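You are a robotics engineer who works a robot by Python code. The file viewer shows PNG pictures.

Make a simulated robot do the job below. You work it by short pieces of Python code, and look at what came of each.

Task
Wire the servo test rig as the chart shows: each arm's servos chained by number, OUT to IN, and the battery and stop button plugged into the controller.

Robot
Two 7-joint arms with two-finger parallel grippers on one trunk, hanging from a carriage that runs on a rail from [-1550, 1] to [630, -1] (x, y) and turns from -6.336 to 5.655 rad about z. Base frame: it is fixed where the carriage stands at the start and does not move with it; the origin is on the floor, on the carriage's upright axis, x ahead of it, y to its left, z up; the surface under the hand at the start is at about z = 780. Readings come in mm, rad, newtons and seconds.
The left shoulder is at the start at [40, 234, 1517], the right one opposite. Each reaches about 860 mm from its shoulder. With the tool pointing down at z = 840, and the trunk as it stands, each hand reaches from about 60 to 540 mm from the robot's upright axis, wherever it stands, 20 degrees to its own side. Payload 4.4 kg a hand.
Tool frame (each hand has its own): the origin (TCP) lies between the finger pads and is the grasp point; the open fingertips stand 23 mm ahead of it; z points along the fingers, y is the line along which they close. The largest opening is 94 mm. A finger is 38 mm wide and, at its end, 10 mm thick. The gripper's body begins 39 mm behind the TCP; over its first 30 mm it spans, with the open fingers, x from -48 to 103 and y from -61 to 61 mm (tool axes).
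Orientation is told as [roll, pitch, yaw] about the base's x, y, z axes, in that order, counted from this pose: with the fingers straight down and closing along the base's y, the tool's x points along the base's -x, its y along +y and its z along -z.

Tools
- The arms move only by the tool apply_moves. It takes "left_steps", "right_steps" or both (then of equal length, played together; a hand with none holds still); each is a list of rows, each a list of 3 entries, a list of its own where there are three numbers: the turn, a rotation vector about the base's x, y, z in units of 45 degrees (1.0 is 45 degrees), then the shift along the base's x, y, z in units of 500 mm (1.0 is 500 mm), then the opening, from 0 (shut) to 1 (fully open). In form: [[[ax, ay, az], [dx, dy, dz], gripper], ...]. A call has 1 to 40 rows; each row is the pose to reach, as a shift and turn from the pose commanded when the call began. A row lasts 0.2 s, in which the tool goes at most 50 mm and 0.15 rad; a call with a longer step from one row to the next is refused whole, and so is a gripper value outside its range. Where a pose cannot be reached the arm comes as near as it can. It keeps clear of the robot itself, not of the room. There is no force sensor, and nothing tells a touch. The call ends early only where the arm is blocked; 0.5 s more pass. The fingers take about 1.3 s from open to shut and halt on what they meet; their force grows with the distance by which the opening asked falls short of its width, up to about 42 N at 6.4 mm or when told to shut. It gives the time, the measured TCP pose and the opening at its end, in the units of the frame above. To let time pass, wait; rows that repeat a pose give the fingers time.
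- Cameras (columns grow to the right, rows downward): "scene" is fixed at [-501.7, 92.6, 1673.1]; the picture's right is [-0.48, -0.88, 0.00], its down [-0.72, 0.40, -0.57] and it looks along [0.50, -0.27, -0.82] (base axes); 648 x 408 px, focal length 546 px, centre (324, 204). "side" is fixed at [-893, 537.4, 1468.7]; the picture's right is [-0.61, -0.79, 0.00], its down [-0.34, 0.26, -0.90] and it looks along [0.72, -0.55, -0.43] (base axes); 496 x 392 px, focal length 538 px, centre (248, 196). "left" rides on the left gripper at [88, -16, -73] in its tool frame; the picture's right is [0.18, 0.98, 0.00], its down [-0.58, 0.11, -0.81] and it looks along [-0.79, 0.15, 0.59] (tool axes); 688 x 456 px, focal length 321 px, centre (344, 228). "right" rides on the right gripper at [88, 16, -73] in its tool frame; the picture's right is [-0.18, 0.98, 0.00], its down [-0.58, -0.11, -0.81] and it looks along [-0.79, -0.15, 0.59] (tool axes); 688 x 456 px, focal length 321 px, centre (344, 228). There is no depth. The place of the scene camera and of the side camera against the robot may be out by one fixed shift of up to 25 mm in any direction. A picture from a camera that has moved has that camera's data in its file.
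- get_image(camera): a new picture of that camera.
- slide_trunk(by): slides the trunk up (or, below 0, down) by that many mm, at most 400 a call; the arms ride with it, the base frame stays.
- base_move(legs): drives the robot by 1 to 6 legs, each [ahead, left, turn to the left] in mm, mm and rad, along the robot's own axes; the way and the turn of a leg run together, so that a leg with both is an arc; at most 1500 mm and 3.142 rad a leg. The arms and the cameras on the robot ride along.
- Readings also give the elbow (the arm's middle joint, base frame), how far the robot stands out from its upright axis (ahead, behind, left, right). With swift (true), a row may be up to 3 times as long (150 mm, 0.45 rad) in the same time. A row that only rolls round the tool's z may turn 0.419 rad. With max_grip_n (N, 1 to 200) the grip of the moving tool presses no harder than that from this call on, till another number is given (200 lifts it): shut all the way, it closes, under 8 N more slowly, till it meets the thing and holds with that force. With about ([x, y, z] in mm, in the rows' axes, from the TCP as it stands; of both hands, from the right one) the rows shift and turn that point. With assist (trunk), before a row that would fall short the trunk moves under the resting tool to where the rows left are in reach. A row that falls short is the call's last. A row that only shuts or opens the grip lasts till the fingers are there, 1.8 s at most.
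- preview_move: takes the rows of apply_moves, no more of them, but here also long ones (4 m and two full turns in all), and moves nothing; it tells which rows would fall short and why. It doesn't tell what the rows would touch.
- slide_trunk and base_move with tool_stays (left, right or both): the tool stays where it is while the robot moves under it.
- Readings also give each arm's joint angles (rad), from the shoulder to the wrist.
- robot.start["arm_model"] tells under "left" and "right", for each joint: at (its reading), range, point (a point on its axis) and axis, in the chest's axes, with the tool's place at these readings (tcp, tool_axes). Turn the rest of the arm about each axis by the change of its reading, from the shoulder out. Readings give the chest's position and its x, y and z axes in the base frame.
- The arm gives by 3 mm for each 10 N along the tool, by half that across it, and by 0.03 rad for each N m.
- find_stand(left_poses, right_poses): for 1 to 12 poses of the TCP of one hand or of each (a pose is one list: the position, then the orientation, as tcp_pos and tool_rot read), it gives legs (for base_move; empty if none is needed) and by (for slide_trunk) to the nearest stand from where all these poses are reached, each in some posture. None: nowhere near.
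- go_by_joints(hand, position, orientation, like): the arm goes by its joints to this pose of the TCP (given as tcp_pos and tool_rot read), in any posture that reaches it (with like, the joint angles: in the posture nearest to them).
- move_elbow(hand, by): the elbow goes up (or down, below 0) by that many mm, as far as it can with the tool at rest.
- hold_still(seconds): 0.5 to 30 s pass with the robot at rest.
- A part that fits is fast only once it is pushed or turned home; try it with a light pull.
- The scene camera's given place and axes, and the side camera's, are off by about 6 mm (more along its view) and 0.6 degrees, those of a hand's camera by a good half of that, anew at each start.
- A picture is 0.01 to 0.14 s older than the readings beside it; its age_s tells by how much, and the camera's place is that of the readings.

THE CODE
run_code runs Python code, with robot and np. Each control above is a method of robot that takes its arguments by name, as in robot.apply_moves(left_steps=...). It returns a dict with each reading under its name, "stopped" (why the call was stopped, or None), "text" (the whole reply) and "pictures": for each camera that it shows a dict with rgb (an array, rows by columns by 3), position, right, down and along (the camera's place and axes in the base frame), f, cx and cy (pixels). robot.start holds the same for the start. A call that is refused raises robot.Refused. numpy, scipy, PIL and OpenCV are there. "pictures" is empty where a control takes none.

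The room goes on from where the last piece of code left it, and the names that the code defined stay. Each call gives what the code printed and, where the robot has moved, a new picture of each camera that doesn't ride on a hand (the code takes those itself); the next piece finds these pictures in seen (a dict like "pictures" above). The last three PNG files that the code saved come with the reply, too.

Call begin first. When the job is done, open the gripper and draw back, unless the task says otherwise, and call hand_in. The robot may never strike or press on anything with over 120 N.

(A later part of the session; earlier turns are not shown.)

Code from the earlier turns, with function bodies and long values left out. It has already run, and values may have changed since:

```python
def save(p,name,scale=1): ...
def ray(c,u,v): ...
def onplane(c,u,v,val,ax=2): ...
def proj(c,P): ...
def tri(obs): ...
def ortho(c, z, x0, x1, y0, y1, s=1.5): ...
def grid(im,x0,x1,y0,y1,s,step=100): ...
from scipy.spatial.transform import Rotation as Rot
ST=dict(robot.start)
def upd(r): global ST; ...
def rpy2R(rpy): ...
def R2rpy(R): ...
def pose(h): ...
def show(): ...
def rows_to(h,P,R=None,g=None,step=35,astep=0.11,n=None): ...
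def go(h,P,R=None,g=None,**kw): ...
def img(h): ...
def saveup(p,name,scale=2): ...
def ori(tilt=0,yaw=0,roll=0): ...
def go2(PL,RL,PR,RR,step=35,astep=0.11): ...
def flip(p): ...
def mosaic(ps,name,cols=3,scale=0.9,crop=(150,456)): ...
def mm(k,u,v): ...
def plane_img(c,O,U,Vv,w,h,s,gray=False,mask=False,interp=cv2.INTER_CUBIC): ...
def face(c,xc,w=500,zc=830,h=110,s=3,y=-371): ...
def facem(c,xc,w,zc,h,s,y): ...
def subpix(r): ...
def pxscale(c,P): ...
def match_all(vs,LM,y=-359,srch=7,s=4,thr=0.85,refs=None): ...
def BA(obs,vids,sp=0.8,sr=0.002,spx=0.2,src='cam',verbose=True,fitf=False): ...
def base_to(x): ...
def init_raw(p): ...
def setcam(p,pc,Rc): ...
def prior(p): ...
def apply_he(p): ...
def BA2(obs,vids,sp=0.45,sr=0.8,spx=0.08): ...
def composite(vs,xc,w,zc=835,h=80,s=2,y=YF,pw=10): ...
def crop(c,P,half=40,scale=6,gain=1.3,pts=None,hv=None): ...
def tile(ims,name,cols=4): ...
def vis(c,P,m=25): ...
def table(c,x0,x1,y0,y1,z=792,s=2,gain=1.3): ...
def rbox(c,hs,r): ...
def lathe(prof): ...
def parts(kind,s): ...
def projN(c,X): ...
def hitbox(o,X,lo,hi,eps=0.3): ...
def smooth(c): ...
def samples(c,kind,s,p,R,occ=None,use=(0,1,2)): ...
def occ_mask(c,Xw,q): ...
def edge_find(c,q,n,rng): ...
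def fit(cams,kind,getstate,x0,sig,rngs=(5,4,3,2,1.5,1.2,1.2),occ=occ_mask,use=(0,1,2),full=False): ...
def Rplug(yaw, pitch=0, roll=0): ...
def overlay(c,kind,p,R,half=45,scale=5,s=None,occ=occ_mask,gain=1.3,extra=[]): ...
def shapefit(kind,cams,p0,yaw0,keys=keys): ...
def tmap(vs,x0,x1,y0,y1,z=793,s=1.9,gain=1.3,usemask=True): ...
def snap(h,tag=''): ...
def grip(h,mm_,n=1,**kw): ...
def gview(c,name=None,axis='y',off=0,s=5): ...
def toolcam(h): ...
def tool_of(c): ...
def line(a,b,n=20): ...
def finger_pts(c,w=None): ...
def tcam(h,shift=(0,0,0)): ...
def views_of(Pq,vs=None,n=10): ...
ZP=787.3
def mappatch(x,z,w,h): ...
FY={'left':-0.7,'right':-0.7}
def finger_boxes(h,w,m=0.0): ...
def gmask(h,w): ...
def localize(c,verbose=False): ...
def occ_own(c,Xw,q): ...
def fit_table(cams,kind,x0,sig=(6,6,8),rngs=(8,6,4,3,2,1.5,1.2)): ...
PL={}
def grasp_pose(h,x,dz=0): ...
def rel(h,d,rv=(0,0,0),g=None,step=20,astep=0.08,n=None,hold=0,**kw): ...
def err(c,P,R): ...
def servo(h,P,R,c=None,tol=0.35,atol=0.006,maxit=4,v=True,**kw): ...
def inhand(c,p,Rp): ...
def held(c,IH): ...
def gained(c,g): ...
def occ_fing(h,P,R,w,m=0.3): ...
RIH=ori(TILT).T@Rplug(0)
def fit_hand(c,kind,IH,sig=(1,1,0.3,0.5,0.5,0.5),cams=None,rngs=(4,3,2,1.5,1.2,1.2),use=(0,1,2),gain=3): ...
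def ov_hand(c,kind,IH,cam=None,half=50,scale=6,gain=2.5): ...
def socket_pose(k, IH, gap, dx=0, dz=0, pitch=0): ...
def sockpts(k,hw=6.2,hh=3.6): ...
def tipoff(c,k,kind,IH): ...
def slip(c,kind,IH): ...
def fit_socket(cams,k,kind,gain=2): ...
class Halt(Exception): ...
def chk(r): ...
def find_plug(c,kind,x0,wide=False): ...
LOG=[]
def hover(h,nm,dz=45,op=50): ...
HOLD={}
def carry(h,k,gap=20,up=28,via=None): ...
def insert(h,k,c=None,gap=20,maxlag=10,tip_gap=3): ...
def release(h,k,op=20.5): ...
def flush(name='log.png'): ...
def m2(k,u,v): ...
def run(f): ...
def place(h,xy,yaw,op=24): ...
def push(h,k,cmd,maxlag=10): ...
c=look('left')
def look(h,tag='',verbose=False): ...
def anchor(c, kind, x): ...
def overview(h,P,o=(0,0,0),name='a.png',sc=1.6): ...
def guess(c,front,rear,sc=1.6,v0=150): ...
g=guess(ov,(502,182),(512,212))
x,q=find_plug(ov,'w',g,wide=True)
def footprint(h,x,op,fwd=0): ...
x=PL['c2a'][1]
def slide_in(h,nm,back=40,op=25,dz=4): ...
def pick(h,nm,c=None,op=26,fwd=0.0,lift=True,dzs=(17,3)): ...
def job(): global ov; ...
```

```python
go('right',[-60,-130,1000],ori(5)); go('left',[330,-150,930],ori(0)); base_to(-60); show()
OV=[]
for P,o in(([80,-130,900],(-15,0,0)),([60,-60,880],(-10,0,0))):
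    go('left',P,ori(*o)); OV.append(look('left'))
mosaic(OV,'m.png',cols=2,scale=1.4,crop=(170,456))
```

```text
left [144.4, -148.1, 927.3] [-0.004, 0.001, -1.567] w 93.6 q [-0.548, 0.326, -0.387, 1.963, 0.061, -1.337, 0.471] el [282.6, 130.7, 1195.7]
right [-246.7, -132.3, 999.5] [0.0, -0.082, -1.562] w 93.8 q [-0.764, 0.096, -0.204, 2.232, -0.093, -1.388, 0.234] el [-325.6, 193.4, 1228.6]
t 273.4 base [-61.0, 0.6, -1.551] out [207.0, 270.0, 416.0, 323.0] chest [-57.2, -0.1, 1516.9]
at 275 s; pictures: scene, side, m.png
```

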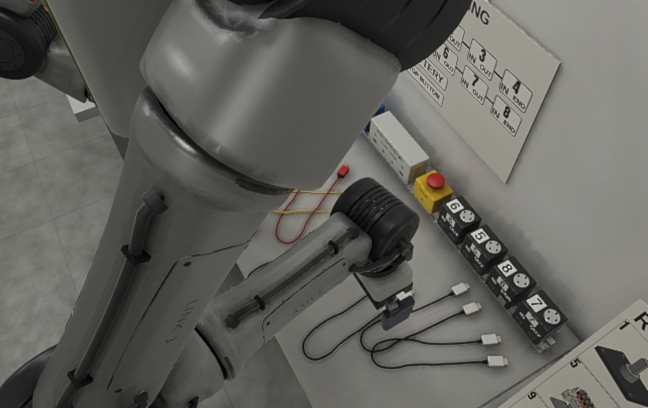

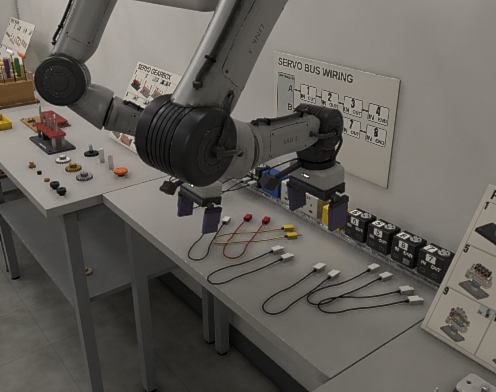

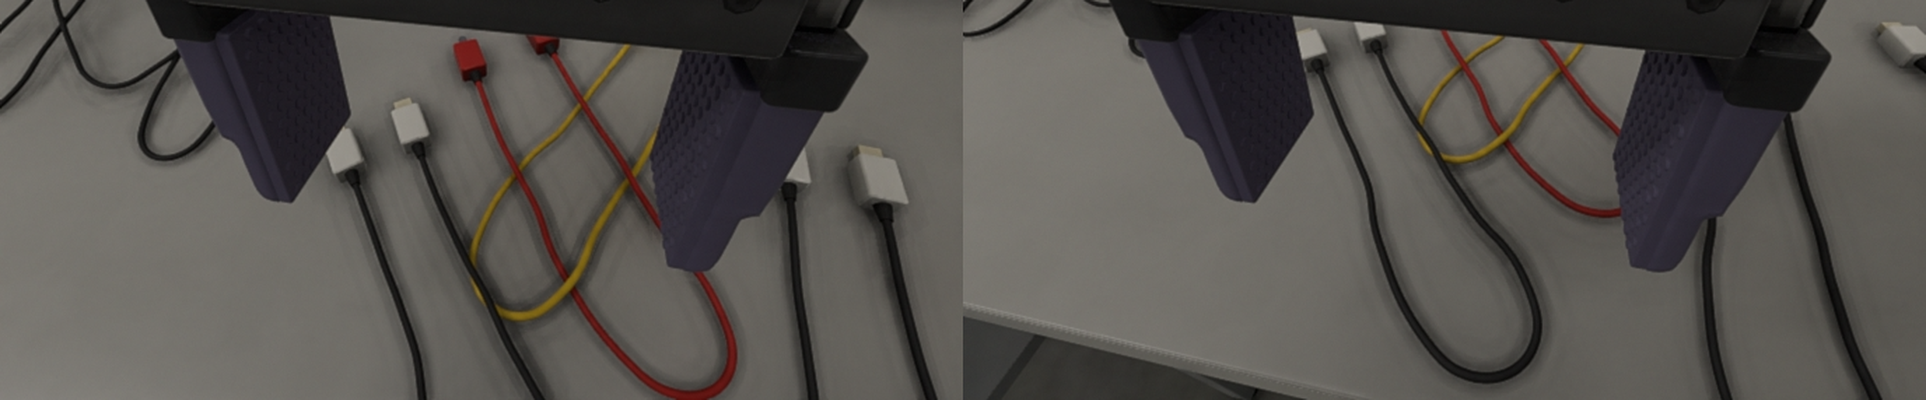

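```python
tile([crop(OV[0],(410,320),100,4,1.5),crop(OV[1],(390,250),80,5,1.5)],'t.png',2)
for nm,fr,re_ in(('c4b',(408,108),(414,134)),):
    g=guess(OV[0],fr,re_,1.4,170); x,q=find_plug(OV[0],'w',g,wide=True); print(nm,g,x,q['good']); PL[nm]=('w',x)
g=guess(OV[1],(1308-963.2,32),(1315-963.2,55),1.4,170); x,q=find_plug(OV[1],'w',g,wide=True); print(g,x,q['good']); PL['c4a']=('w',x)
g=guess(OV[0],(872,156),(884,190),1.4,170); x,q=find_plug(OV[0],'w',g,wide=True); print(g,x,q['good']); PL['c5b']=('w',x)
```

```text
c4b [ 139.43 -203.75   26.74] [ 142.12 -204.78   31.84] 0.8228147029876709
[ 171.93 -182.52   33.29] [ 174.4  -181.84   37.74] 0.7458288669586182
[ -95.86 -210.03   -2.64] [ -98.48 -210.64   -5.33] 0.6707465648651123
at 275 s; pictures: t.png
```

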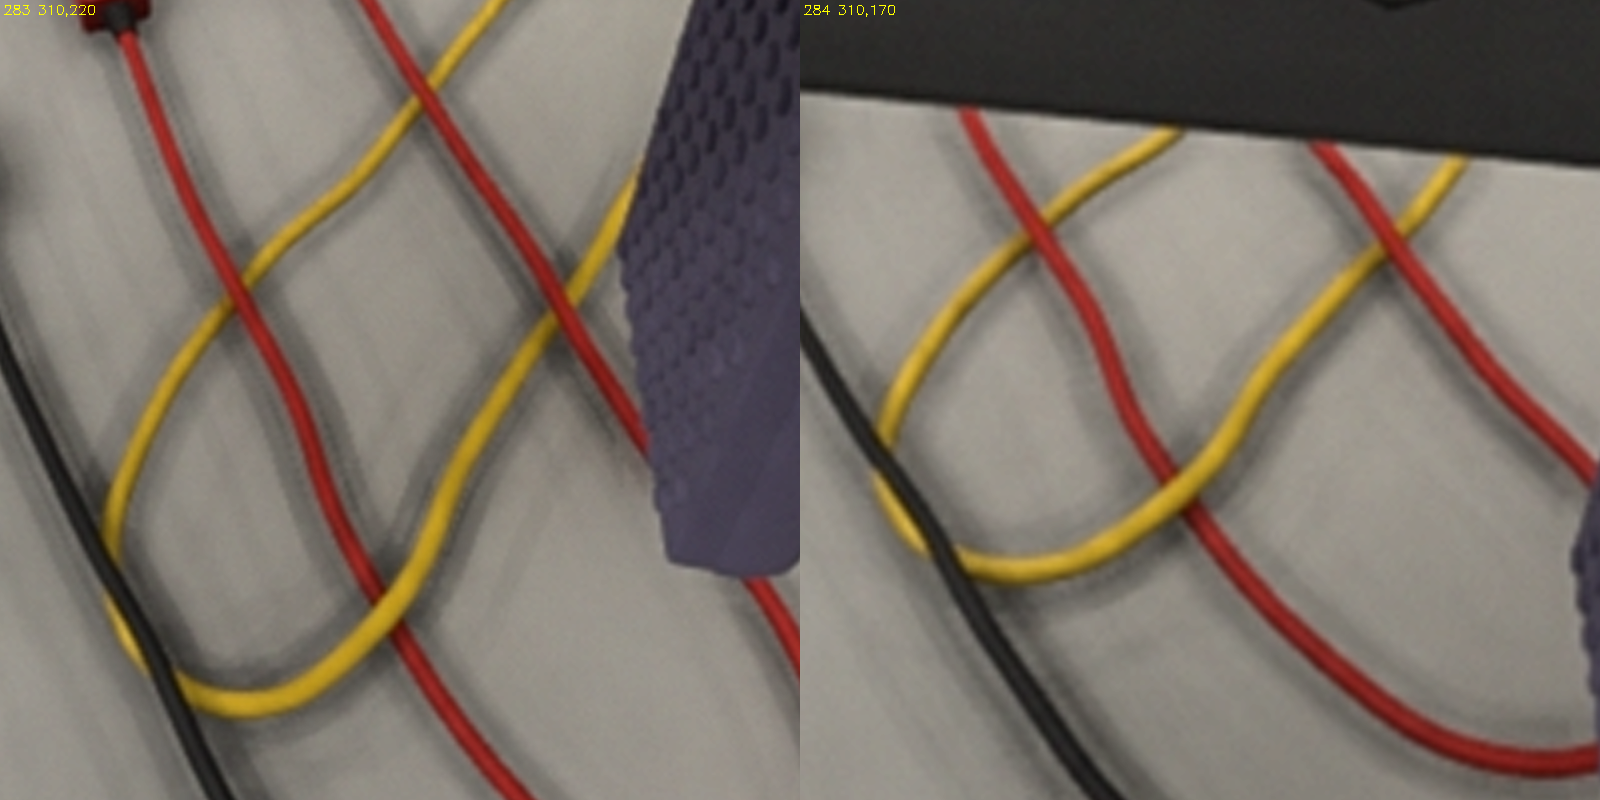

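```python
def job():
    global ov
    h='left'
    hover(h,'ra'); pick(h,'ra'); c=carry(h,'BAT'); insert(h,'BAT',c); release(h,'BAT')
    ov=overview(h,[60,-190,920],(-5,0,0))
run(job); show()
```

```text
hover ra [ 118.95 -260.28   26.25] rms 0.34 good 0.77 nl 10
pick ra d [ 0.26  0.2  -0.65] w 14.8 IH [-21.97  -0.63  21.35] fit [-0.16  0.07  0.   -0.15] rms 0.44 nl 3 3
carry BAT slip [ 0.11 -0.16  0.   -0.05] rms 0.33 good 0.78 nl 39
aim BAT [ 0.12  9.83 -0.34] [0.83 3.52 1.95] nl 22 it 4
push gap/lag 8.7/0.4 7.6/0.8 6.7/1.4 5.8/1.9 5.1/2.8 4.6/3.8 4.0/4.7 3.8/6.0 0.3/4.0 -0.5/4.7 -0.5/6.2 -0.5/7.7 | t [ 0.01 -0.44 -0.29] [ 1.43 11.29  0.27] slip 0.01
after light pull gap -0.50
seated BAT [-0.1  -0.55 -0.02 -0.06  0.96  0.05] rms 0.43 good 0.68
left [60.1, -190.6, 919.6] [0.003, 0.084, -1.566] w 93.7 q [-0.358, 0.164, -0.515, 1.82, 0.002, -1.504, 0.525] el [220.3, 69.8, 1159.2]
right [-248.1, -131.2, 999.9] [0.0, -0.083, -1.565] w 93.8 q [-0.764, 0.096, -0.204, 2.234, -0.093, -1.388, 0.234] el [-326.9, 191.1, 1226.0]
t 299.5 base [-61.5, 0.6, -1.551] out [263.0, 270.0, 349.0, 323.0] chest [-57.9, 0.5, 1516.8]
at 299 s; pictures: scene, side, a.png, log.png
```

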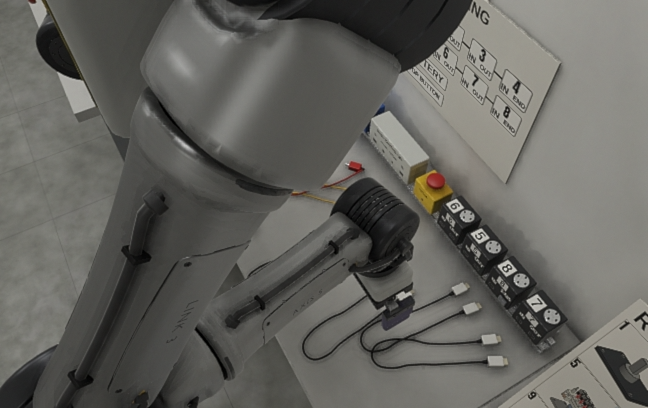

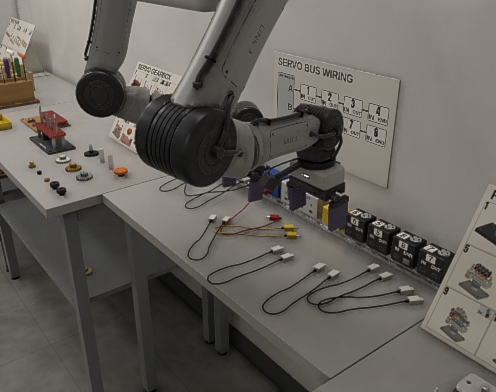

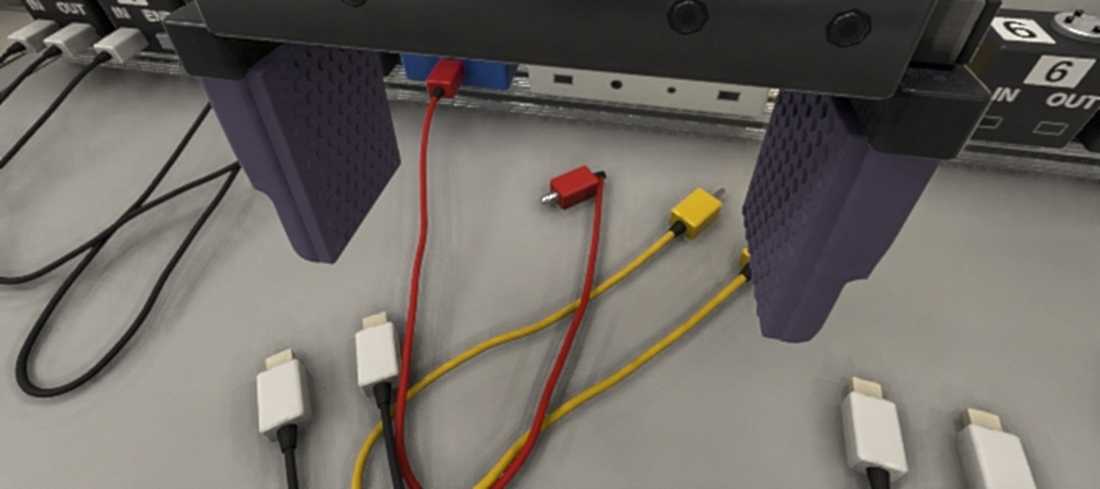

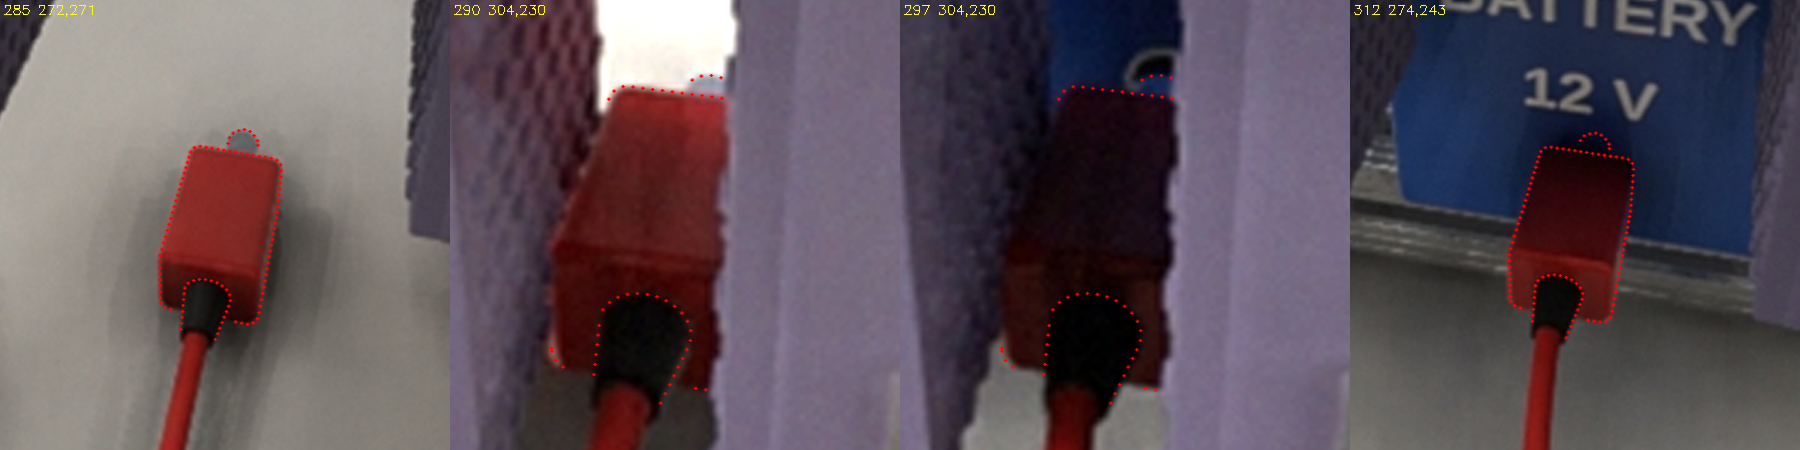

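```python
go('left',[55,-255,880],ori(0)); c=look('left')
g=guess(ov,(554,188),(590,174)); x,q=find_plug(ov,'r',g,wide=True); print(g,x,q['good'])
x,q=fit_table([gained(ov,1.5),gained(c,1.5)],'r',x); print(x,q); PL['rb']=('r',x)
for nm,kind,fr,re_ in(('ya','y',(712,197),(682,217)),('c4a','w',(280,366),(283,415)),('c4b','w',(375,328),(379,372)),('c5a','w',(868,400),(876,450))):
    g=guess(ov,fr,re_); x,q=find_plug(ov,kind,g,wide=True); print(nm,g,x,q['good']); PL[nm]=(kind,x)
x=PL['rb'][1]
tile([overlay(c,'r',np.r_[x[:2],ZP],Rplug(x[2]),half=110,scale=3.5,occ=occ_own,gain=1.5),tmap([ov],-50,170,-370,-150,z=785,s=3.5)],'t.png',2)
```

```text
[  81.3  -297.29  127.99] [  79.99 -297.3   130.62] 0.7188373804092407
[  80.2  -297.31  130.43] {'rms': 0.47113389257167543, 'n': 222.61993408203125, 'good': 0.7038488984107971, 'sd': array([0.11, 0.12, 0.47])}
ya [  -2.42 -305.98  -43.15] [  -2.38 -307.69  -37.57] 0.9135098457336426
c4a [ 172.37 -182.15   36.14] [ 173.75 -181.9    37.59] 0.7284395098686218
c4b [ 141.53 -204.47   30.38] [ 142.35 -205.08   30.53] 0.7478047609329224
c5a [ -56.29 -212.67   -5.33] [ -58.78 -214.49   -5.67] 0.8348463773727417
at 301 s; pictures: scene, side, t.png
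```

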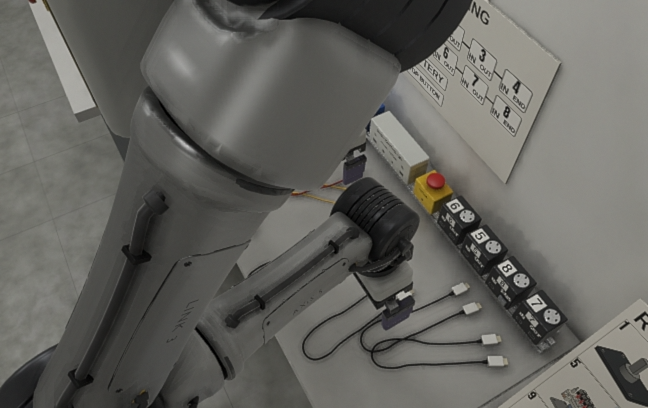

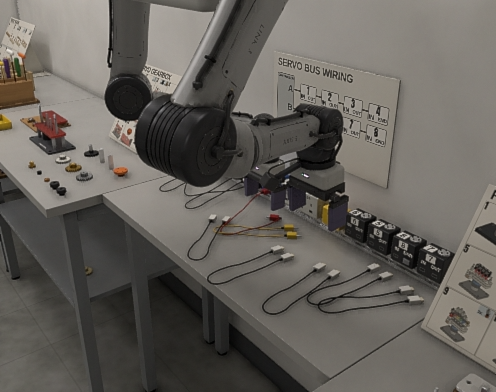

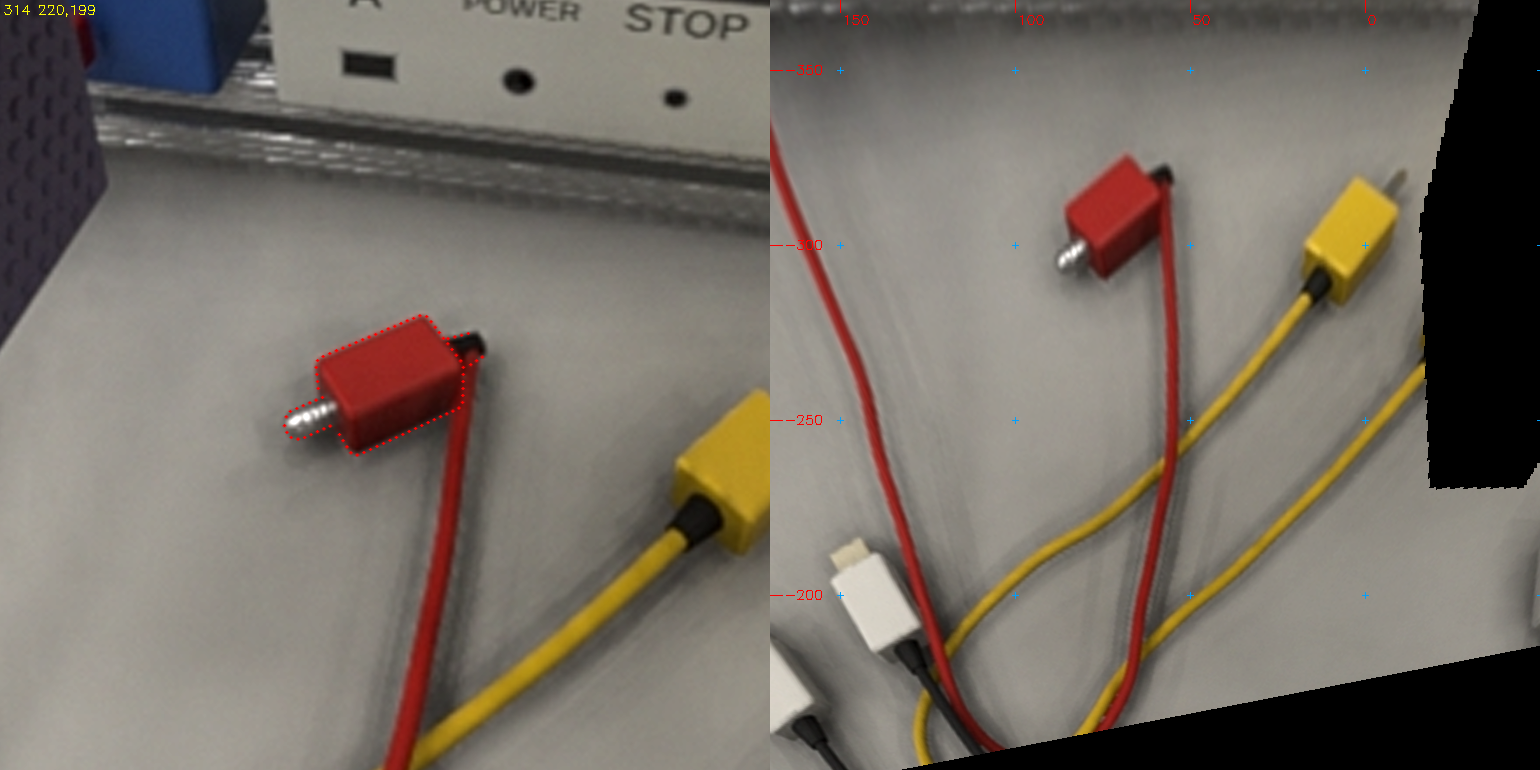

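```python
def hitch_pose(hx,yaw): return np.array(hx,float)+Rplug(yaw)[:2,0]*32
def aux_pose(h,x,a,rev,dz=0,tilt=0):
    R=ori(tilt,x[2]-180*rev); f=Rplug(x[2])[:,0]; th=np.radians(tilt)
    return np.r_[x[:2],781.6+19*abs(np.sin(th))+23*np.cos(th)+dz]+f*a-R[:,1]*FY[h],R
def aux_pick(h,nm,a,rev,op=23,tilt=0):
    kind,x=PL[nm]; P,R=aux_pose(h,x,a,rev,50,tilt); p0,_=pose(h)
    chk(go(h,[P[0],P[1],max(p0[2],875)],R,g=45/94)); chk(go(h,P,R)); c=look(h)
    x2,q=find_plug(c,kind,x); print('aux',x2-x,'good %.2f'%q['good'],c['nl'])
    if q['good']>0.5 and abs(x2-x)[:2].max()<3: x=np.r_[(x2[:2]+x[:2])/2,(x[2]+x2[2])/2]
    grip(h,op)
    for dz in(17,4):
        P,R=aux_pose(h,x,a,rev,dz,tilt); d,rv=err(c,P,R); chk(rel(h,d,rv if dz>10 else (0,0,0),step=12)); c=anchor(look(h),kind,x)
        x2,q=fit_table([gained(c,2)],kind,x,rngs=(4,3,2,1.5,1.2))
        if abs(x2-x)[:2].max()>2: LOG.append(overlay(c,kind,np.r_[x[:2],ZP],Rplug(x[2]),half=75,scale=3,occ=occ_own,gain=2)); raise Halt('plug moved %s'%(x2-x))
    P,R=aux_pose(h,x,a,rev,0.5,tilt); d,rv=err(c,P,R); chk(rel(h,d)); c=anchor(look(h),kind,x)
    LOG.append(overlay(c,kind,np.r_[x[:2],ZP],Rplug(x[2]),half=75,scale=3,occ=occ_own,gain=2))
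    grip(h,0); w=ST[h+'_grip_width']; print('w',w)
    a_,b_=inhand(c,np.r_[x[:2],ZP],Rplug(x[2])); a_[1]=FY[h]; HOLD[h]=(nm,kind,(a_,b_))
    if not 13.3<w<16.5: raise Halt('odd width')
def place(h,xy,yaw,op=24,up=14):
    nm,kind,IH=HOLD[h]; R=Rplug(yaw)@IH[1].T; P=np.r_[xy,ZP]-R@IH[0]
    p0,_=pose(h)
    if p0[2]<P[2]+up-3: chk(rel(h,[0,0,P[2]+up-p0[2]]))
    chk(go(h,P+[0,0,up],R,step=15,astep=0.08)); c=look(h); d,rv=err(c,P+[0,0,2.5],R); chk(rel(h,d,rv,step=10)); c=look(h); d,rv=err(c,P+[0,0,0.2],R); chk(rel(h,d))
    upd(robot.hold_still(seconds=1)); grip(h,op); HOLD.pop(h); PL[nm]=(kind,np.r_[xy,yaw]); upd(robot.hold_still(seconds=1)); chk(rel(h,[0,0,35],step=12))
def job():
    global c
    h='left'; aux_pick(h,'rb',8,1); place(h,hitch_pose((55,-288),80),80)
    chk(go(h,[60,-250,880],ori(0,0),g=0.9)); c=look(h); x,q=find_plug(c,'r',PL['rb'][1],wide=True); print(x,q['good']); PL['rb']=('r',x)
    LOG.append(overlay(c,'r',np.r_[x[:2],ZP],Rplug(x[2]),half=112.5.__int__(),scale=450/224,occ=occ_own,gain=1.5))
run(job); show()
```

```text
aux [-0.03 -0.11 -0.19] good 0.72 13
w 14.8
[  78.47 -291.05  111.21] 0.20338037610054016
left [61.1, -250.1, 880.9] [0.002, 0.0, -1.573] w 84.4 q [-0.225, 0.134, -0.508, 1.604, 0.005, -1.344, 0.504] el [206.9, 19.6, 1148.5]
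right [-248.0, -131.1, 999.8] [0.0, -0.083, -1.565] w 93.8 q [-0.764, 0.096, -0.204, 2.234, -0.093, -1.388, 0.234] el [-326.9, 191.1, 1226.0]
t 319.2 base [-61.4, 0.6, -1.551] out [305.0, 270.0, 340.0, 323.0] chest [-57.8, 0.5, 1516.9]
at 319 s; pictures: scene, side, log.png
```

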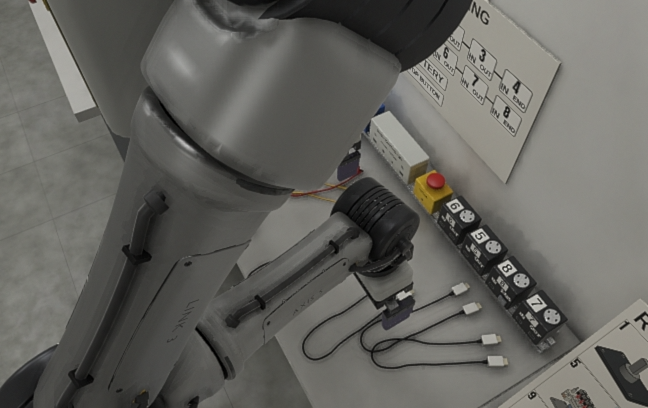

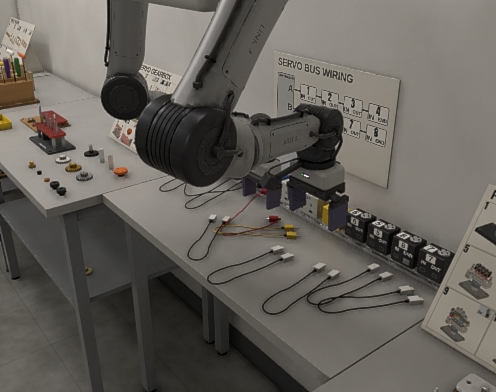

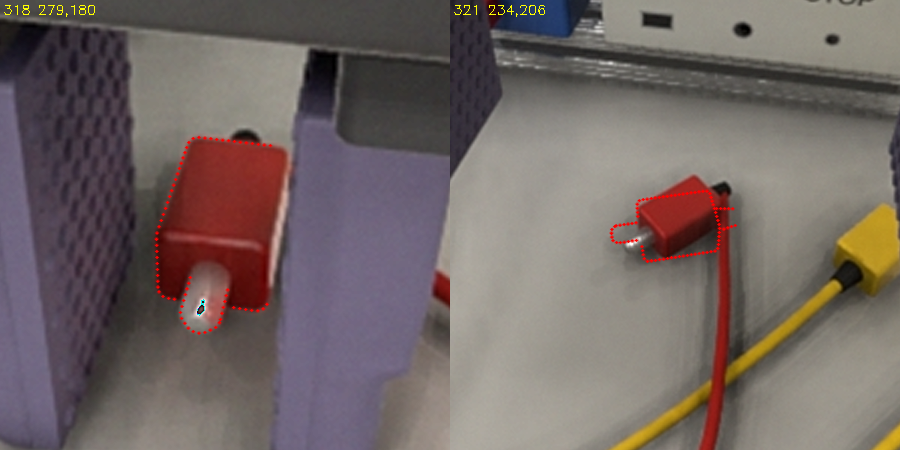

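```python
x,q=find_plug(c,'r',[74,-290,137],wide=True); print(x,q['good']); PL['rb']=('r',x)
go('left',[140,-130,1000],ori(5),g=1.0); base_to(190)
go('right',[60,-200,930],ori(0)); go('right',[70,-250,880],ori(0)); c2=look('right',verbose=True)
x,q=fit_table([gained(c,1.5),gained(c2,1.5)],'r',x); print(x,q); PL['rb']=('r',x); show()
P,R=aux_pose('right',x,8,0,0,-8); print(P,P+R@toolcam('right')[0],[P+R@np.array([a,b,z]) for a,b,z in((103,2,-58),(103,2,-69),(75,2,-55),(26,-47,-39))])
rv=lambda yaw: ori(-8,yaw)
rows=[]
p0,r0=pose('right')
for yw in np.linspace(0,x[2],22)[1:]:
    rows.append([list(Rot.from_matrix(ori(-8,yw)@r0.T).as_rotvec()/(np.pi/4)),list((P+[0,0,70]-p0)/500*yw/x[2]),0.5])
rows.append([rows[-1][0],list((P-p0)/500),0.5])
print(robot.preview_move(right_steps=rows)['text'])
tile([overlay(c2,'r',np.r_[x[:2],ZP],Rplug(x[2]),half=110,scale=3,occ=occ_own,gain=1.3)],'t.png',1)
```

```text
[  75.28 -290.37  137.03] 0.6763225793838501
loc right 15 rms 0.07 [ 1.37  0.35  0.12 -0.02  0.05 -0.32] [0.08 0.12 0.18]
[  75.25 -290.41  137.18] {'rms': 0.3234914297046702, 'n': 244.0614471435547, 'good': 0.7327885627746582, 'sd': array([0.08, 0.09, 0.32])}
left [387.5, -129.0, 1000.0] [0.003, -0.084, -1.57] w 93.7 q [-0.661, 0.394, -0.417, 2.232, -0.017, -1.407, 0.553] el [553.8, 158.5, 1220.0]
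right [68.4, -250.2, 878.2] [0.001, 0.002, -1.57] w 93.8 q [-0.319, -0.059, -0.243, 1.609, -0.134, -1.318, 0.267] el [-15.3, 43.5, 1152.1]
t 325.4 base [187.1, 0.8, -1.551] out [297.0, 233.0, 442.0, 295.0] chest [190.3, -0.6, 1516.0]
[  80.18 -284.07  807.02] [  18.43 -326.87  889.91] [array([  14.86, -351.6 ,  878.79]), array([  15.91, -350.48,  889.68]), array([  33.43, -331.57,  871.92]), array([ 100.84, -330.92,  849.26])]
every row is in reach
at 325 s; pictures: scene, side, t.png
```

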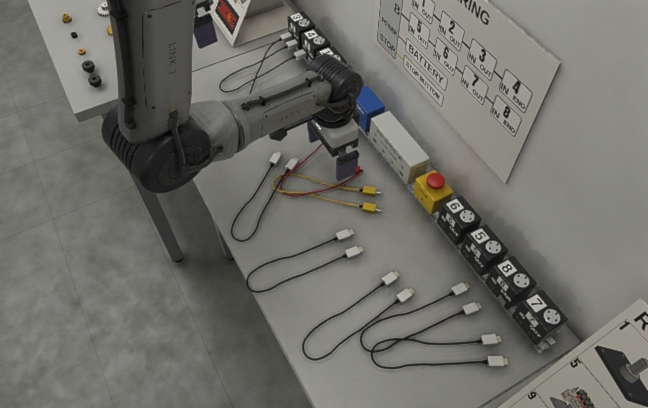

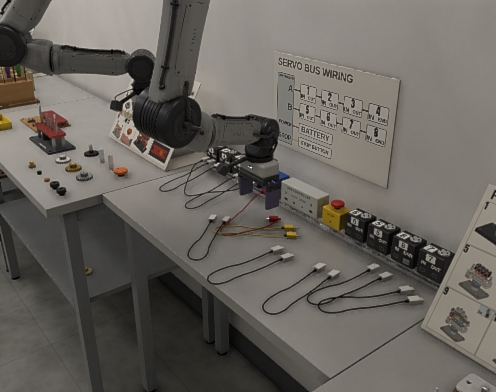

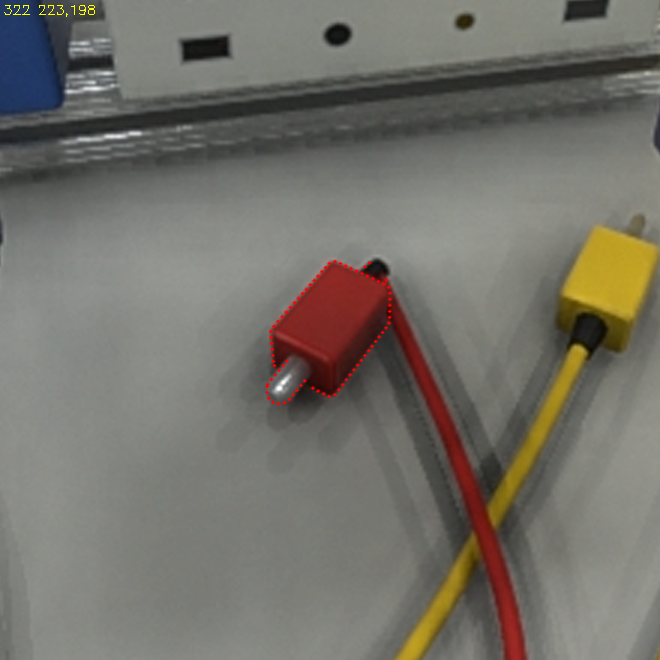

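```python
def job():
    global c
    h='right'; aux_pick(h,'rb',8,0,op=22,tilt=-8)
    nm,kind,IH=HOLD[h]; chk(rel(h,[0,4,12]))
    for hx,yw in(((58,-295),95),((66,-272),45),((72,-255),-3)):
        R=Rplug(yw)@IH[1].T; P=np.r_[hitch_pose(hx,yw),ZP+12]-R@IH[0]; chk(go(h,P,R,step=10,astep=0.08))
    c=look(h); d,rv=err(c,P-[0,0,11],R); chk(rel(h,d,rv,step=6)); c=look(h); print(err(c,P-[0,0,12],R),c['nl'],held(c,IH)[0])
    LOG.append(overlay(c,kind,*held(c,IH),half=112,scale=450/224,occ=occ_own,gain=1.8))
run(job); show()
```

```text
aux [-0.1  -0.1   0.19] good 0.72 14
w 14.8
(array([-0.86,  1.07, -0.07]), array([-0., -0.,  0.])) 1 [  71.12 -287.94  787.4 ]
left [388.1, -129.3, 1000.5] [0.003, -0.084, -1.57] w 93.7 q [-0.661, 0.394, -0.417, 2.232, -0.017, -1.407, 0.552] el [553.8, 158.5, 1220.0]
right [72.4, -297.2, 807.0] [-0.002, 0.143, -1.623] w 14.9 q [-0.047, -0.066, -0.241, 1.131, -0.037, -1.237, 0.328] el [-9.9, -51.3, 1142.8]
t 344.0 base [187.1, 0.8, -1.551] out [369.0, 233.0, 442.0, 295.0] chest [190.0, -1.3, 1515.2]
at 344 s; pictures: scene, side, log.png
```

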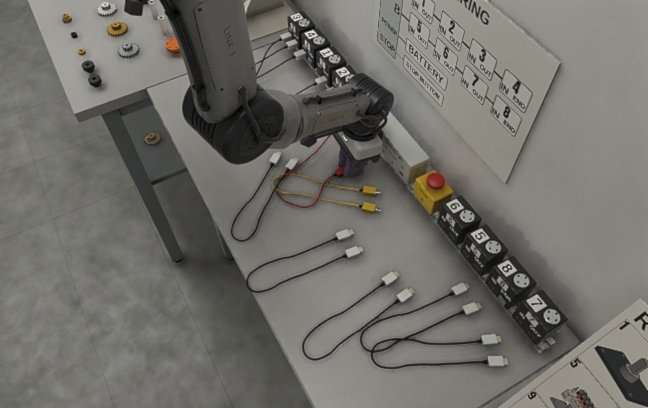

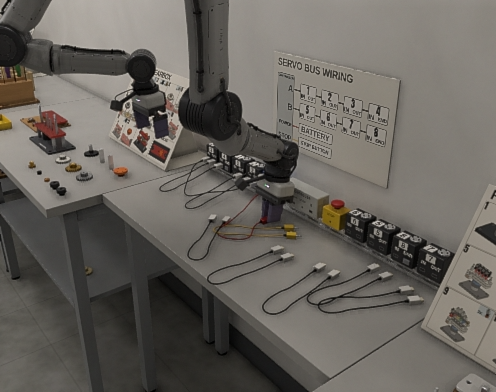

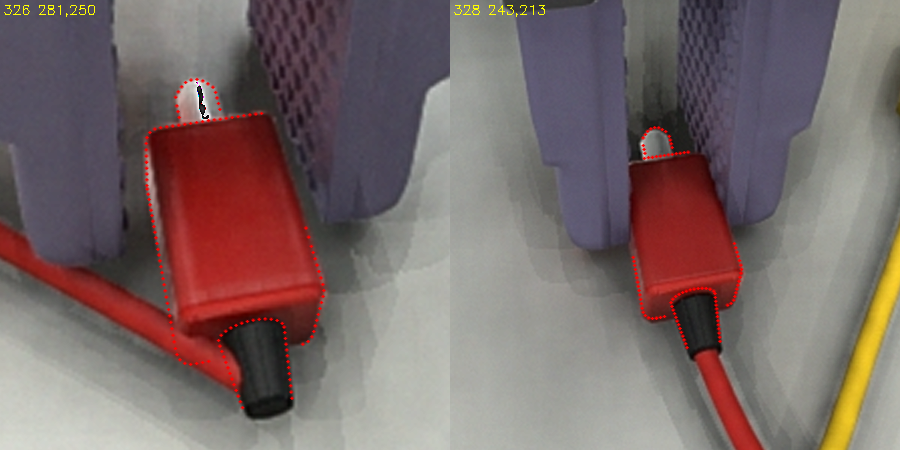

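```python
h='right'; nm,kind,IH=HOLD.pop(h); pw,Rw=held(c,IH)
grip(h,18.3); upd(robot.hold_still(seconds=1.5)); c=look(h); print(ST['right_grip_width'])
res=[]
for dy in range(0,45,5):
    try: res.append(fit_table([gained(c,2)],'r',[pw[0],pw[1]-dy,-3],sig=(1,5,3),rngs=(6,4,3,2,1.5,1.2)))
    except Exception: pass
x,q=max(res,key=lambda r:r[1]['good']); print(x,q)
tile([overlay(c,'r',np.r_[x[:2],ZP],Rplug(x[2]),half=100,scale=3,occ=occ_own,gain=1.8)],'t.png',1)
```

```text
17.4
[  73.15 -286.9     0.57] {'rms': 0.552488847985163, 'n': 65.32416534423828, 'good': 0.21829693019390106, 'sd': array([0.11, 0.07, 0.29])}
at 346 s; pictures: scene, side, t.png
```

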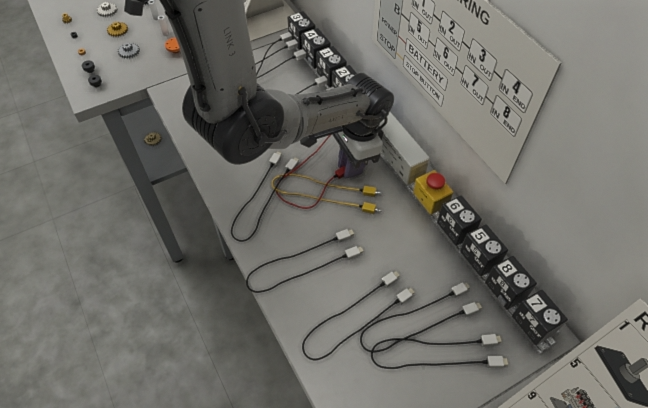

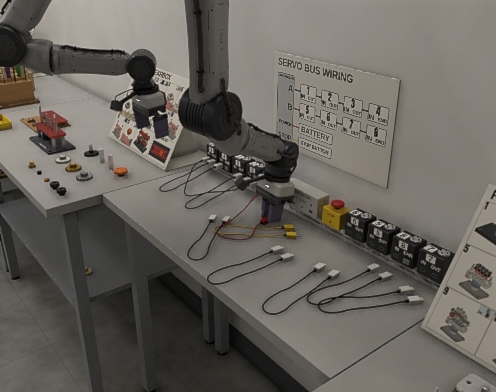

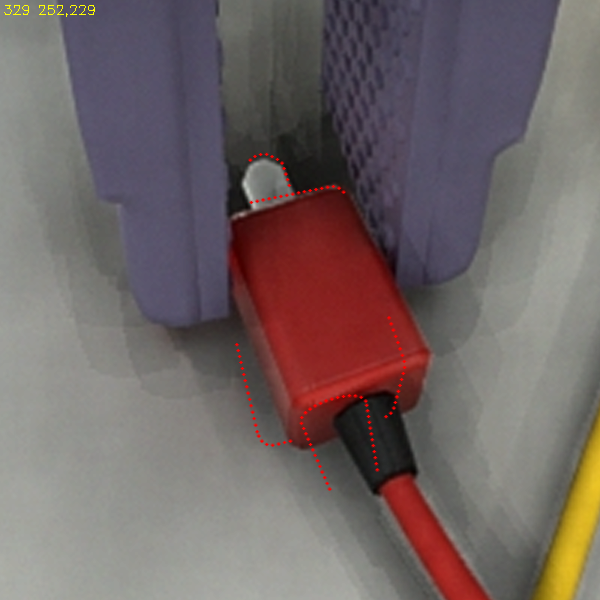

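```python
x,q=find_plug(c,'r',[71.5,-287,9],wide=True); print(x,q['good'])
def cage_pose(h,x,a,tilt,dz=0.8): return aux_pose(h,x,a,0,dz,tilt)
for a,tl in((3,-6),(-4,-3),(-11,0),(-17,3),(-22.5,5)):
    P,R=cage_pose(h,x,a,tl); d,rv=err(c,P,R); chk(rel(h,d,rv,step=4,astep=0.04)); c=look(h)
    x,q=find_plug(gained(c,1.5),'r',x,wide=True); print(a,x,'good %.2f'%q['good'],c['nl'],tool_of(c)[0])
    LOG.append(overlay(c,'r',np.r_[x[:2],ZP],Rplug(x[2]),half=75,scale=2.6,occ=occ_own,gain=1.8))
    if q['good']<0.4: break
tile(LOG,'t.png',5); LOG.clear()
```

```text
[  72.63 -286.23    6.89] 0.7635931372642517
3 [  74.5  -283.09   17.02] good 0.84 5 [  74.34 -289.34  807.43]
-4 [  74.3  -278.16   25.24] good 0.75 4 [  73.48 -279.03  807.1 ]
-11 [  76.22 -278.47   32.84] good 0.63 6 [  70.04 -267.59  804.78]
-17 [  76.18 -281.1    33.22] good 0.59 5 [  67.25 -263.37  806.03]
-22.5 [  77.27 -283.07   37.01] good 0.75 5 [  63.82 -262.37  806.77]
at 353 s; pictures: scene, side, t.png
```

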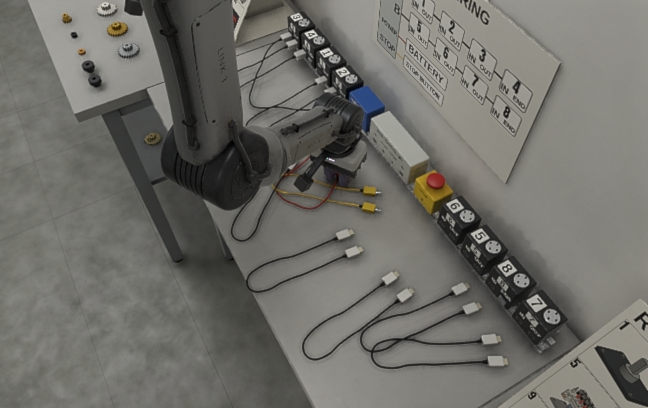

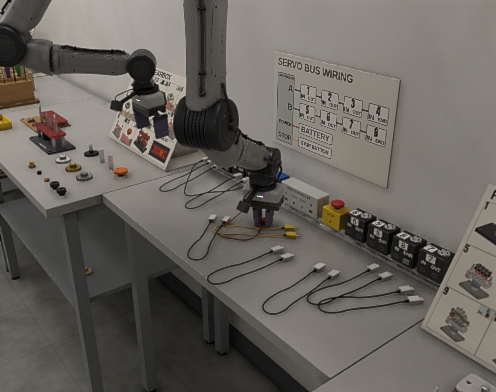

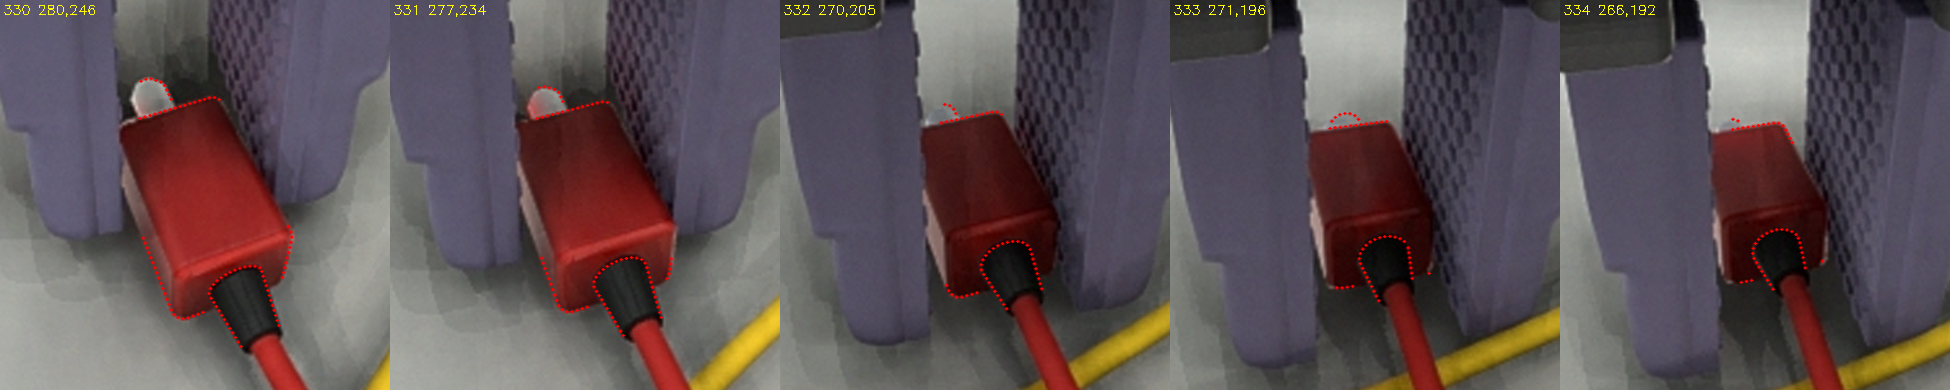

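```python
def close_on(h,nm,kind,x):
    grip(h,0); w=ST[h+'_grip_width']; c1=look(h)
    P1,R1=tool_of(c1); a=R1.T@(np.r_[x[:2],ZP]-P1); a[1]=FY[h]; pw=P1+R1@a; pw[2]=ZP
    Rw=R1@RIH; yw=np.degrees(np.arctan2(Rw[1,0],Rw[0,0]))+90
    IH,xx,q=fit_hand(c1,kind,inhand(c1,pw,Rplug(yw)),sig=(2.5,1,0.05,0.4,0.1,0.1),use=(0,2),rngs=(6,4,3,2,1.5,1.2))
    print('closed w',w,'IH',IH[0],'fit',xx[:4],'rms %.2f good %.2f'%(q['rms'],q['good']),'nl',c1['nl'],c1['sd'])
    HOLD[h]=(nm,kind,IH); LOG.append(ov_hand(c1,kind,IH,half=45,scale=5)); return IH
def job():
    global c
    IH=close_on('right','rb','r',x)
    chk(rel('right',[0,0,20],step=10)); c=carry('right','PWR')
    IH2,xx,q=fit_hand(c,'r',IH,sig=(1,0.5,1,0.5,2,0.5)); print(IH2[0],xx,q); LOG.append(ov_hand(c,'r',IH,half=45,scale=5))
run(job); show()
```

```text
closed w 14.6 IH [-23.46  -0.42  21.35] fit [ 0.96  0.28 -0.    0.22] rms 0.46 good 0.79 nl 5 [0.45 0.35 0.31]
carry PWR slip [-0.01 -0.04 -0.    0.17] rms 0.34 good 0.80 nl 31
[-23.23  -0.37  21.44] [-0.22  0.05 -0.11  0.18 -1.23 -0.03] {'rms': 0.310823703705126, 'n': 91.8426284790039, 'good': 0.7990785241127014, 'sd': array([0.57, 0.17, 0.39, 0.29, 0.51, 0.48])}
left [388.2, -129.6, 1000.5] [0.003, -0.084, -1.57] w 93.7 q [-0.661, 0.394, -0.417, 2.231, -0.017, -1.407, 0.552] el [553.8, 158.5, 1220.0]
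right [55.7, -305.2, 870.7] [-0.001, -0.085, -1.573] w 14.5 q [-0.206, -0.03, -0.237, 1.506, -0.105, -1.232, 0.274] el [-27.2, 3.7, 1148.7]
t 356.8 base [187.1, 0.8, -1.551] out [348.0, 233.0, 442.0, 293.0] chest [190.0, -1.4, 1515.6]
at 357 s; pictures: scene, side, log.png
```

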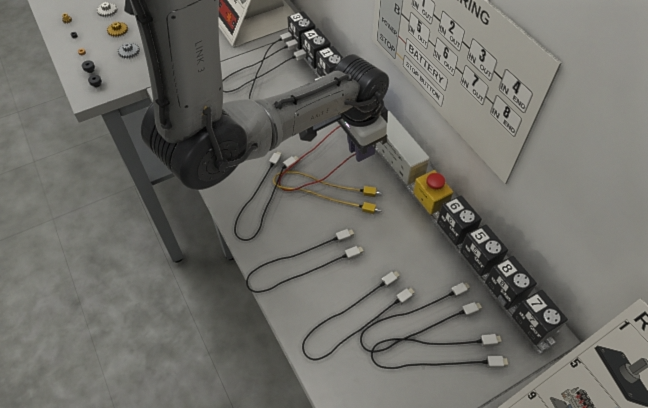

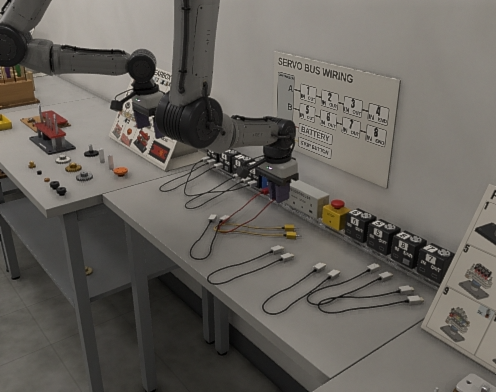

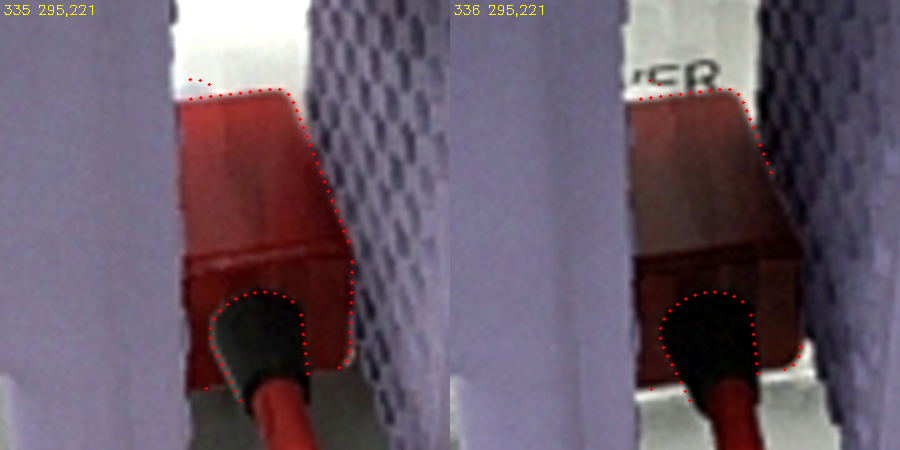

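```python
FY['right']=-0.5
def job():
    global ov
    h='right'; insert(h,'PWR',c); release(h,'PWR')
    ov=overview(h,[20,-170,920],(-8,0,0))
run(job); show()
```

```text
aim PWR [0.28 9.43 0.13] [-4.54 -4.35 -5.76] nl 21 it 6
push gap/lag 8.7/0.8 7.3/0.9 6.5/1.6 5.9/2.5 4.9/3.2 4.3/4.1 3.8/4.9 3.2/5.9 3.1/7.2 -0.7/5.1 -1.0/6.4 -0.9/7.9 | t [ 0.09 -0.7  -0.02] [-5.42  5.22 -4.66] slip 0.23
after light pull gap -0.95
seated PWR [ 0.12 -0.46 -0.01 -0.05 -0.19  0.06] rms 0.33 good 0.84
left [389.5, -129.5, 999.0] [0.004, -0.083, -1.569] w 93.7 q [-0.661, 0.394, -0.417, 2.231, -0.017, -1.407, 0.552] el [553.8, 158.5, 1220.0]
right [22.0, -171.7, 920.3] [0.001, 0.143, -1.568] w 94.1 q [-0.504, 0.037, -0.211, 1.878, -0.037, -1.517, 0.232] el [-52.9, 107.7, 1176.5]
t 372.3 base [187.1, 0.8, -1.551] out [243.0, 233.0, 442.0, 299.0] chest [190.0, -0.4, 1516.2]
at 372 s; pictures: scene, side, a.png, log.png
```

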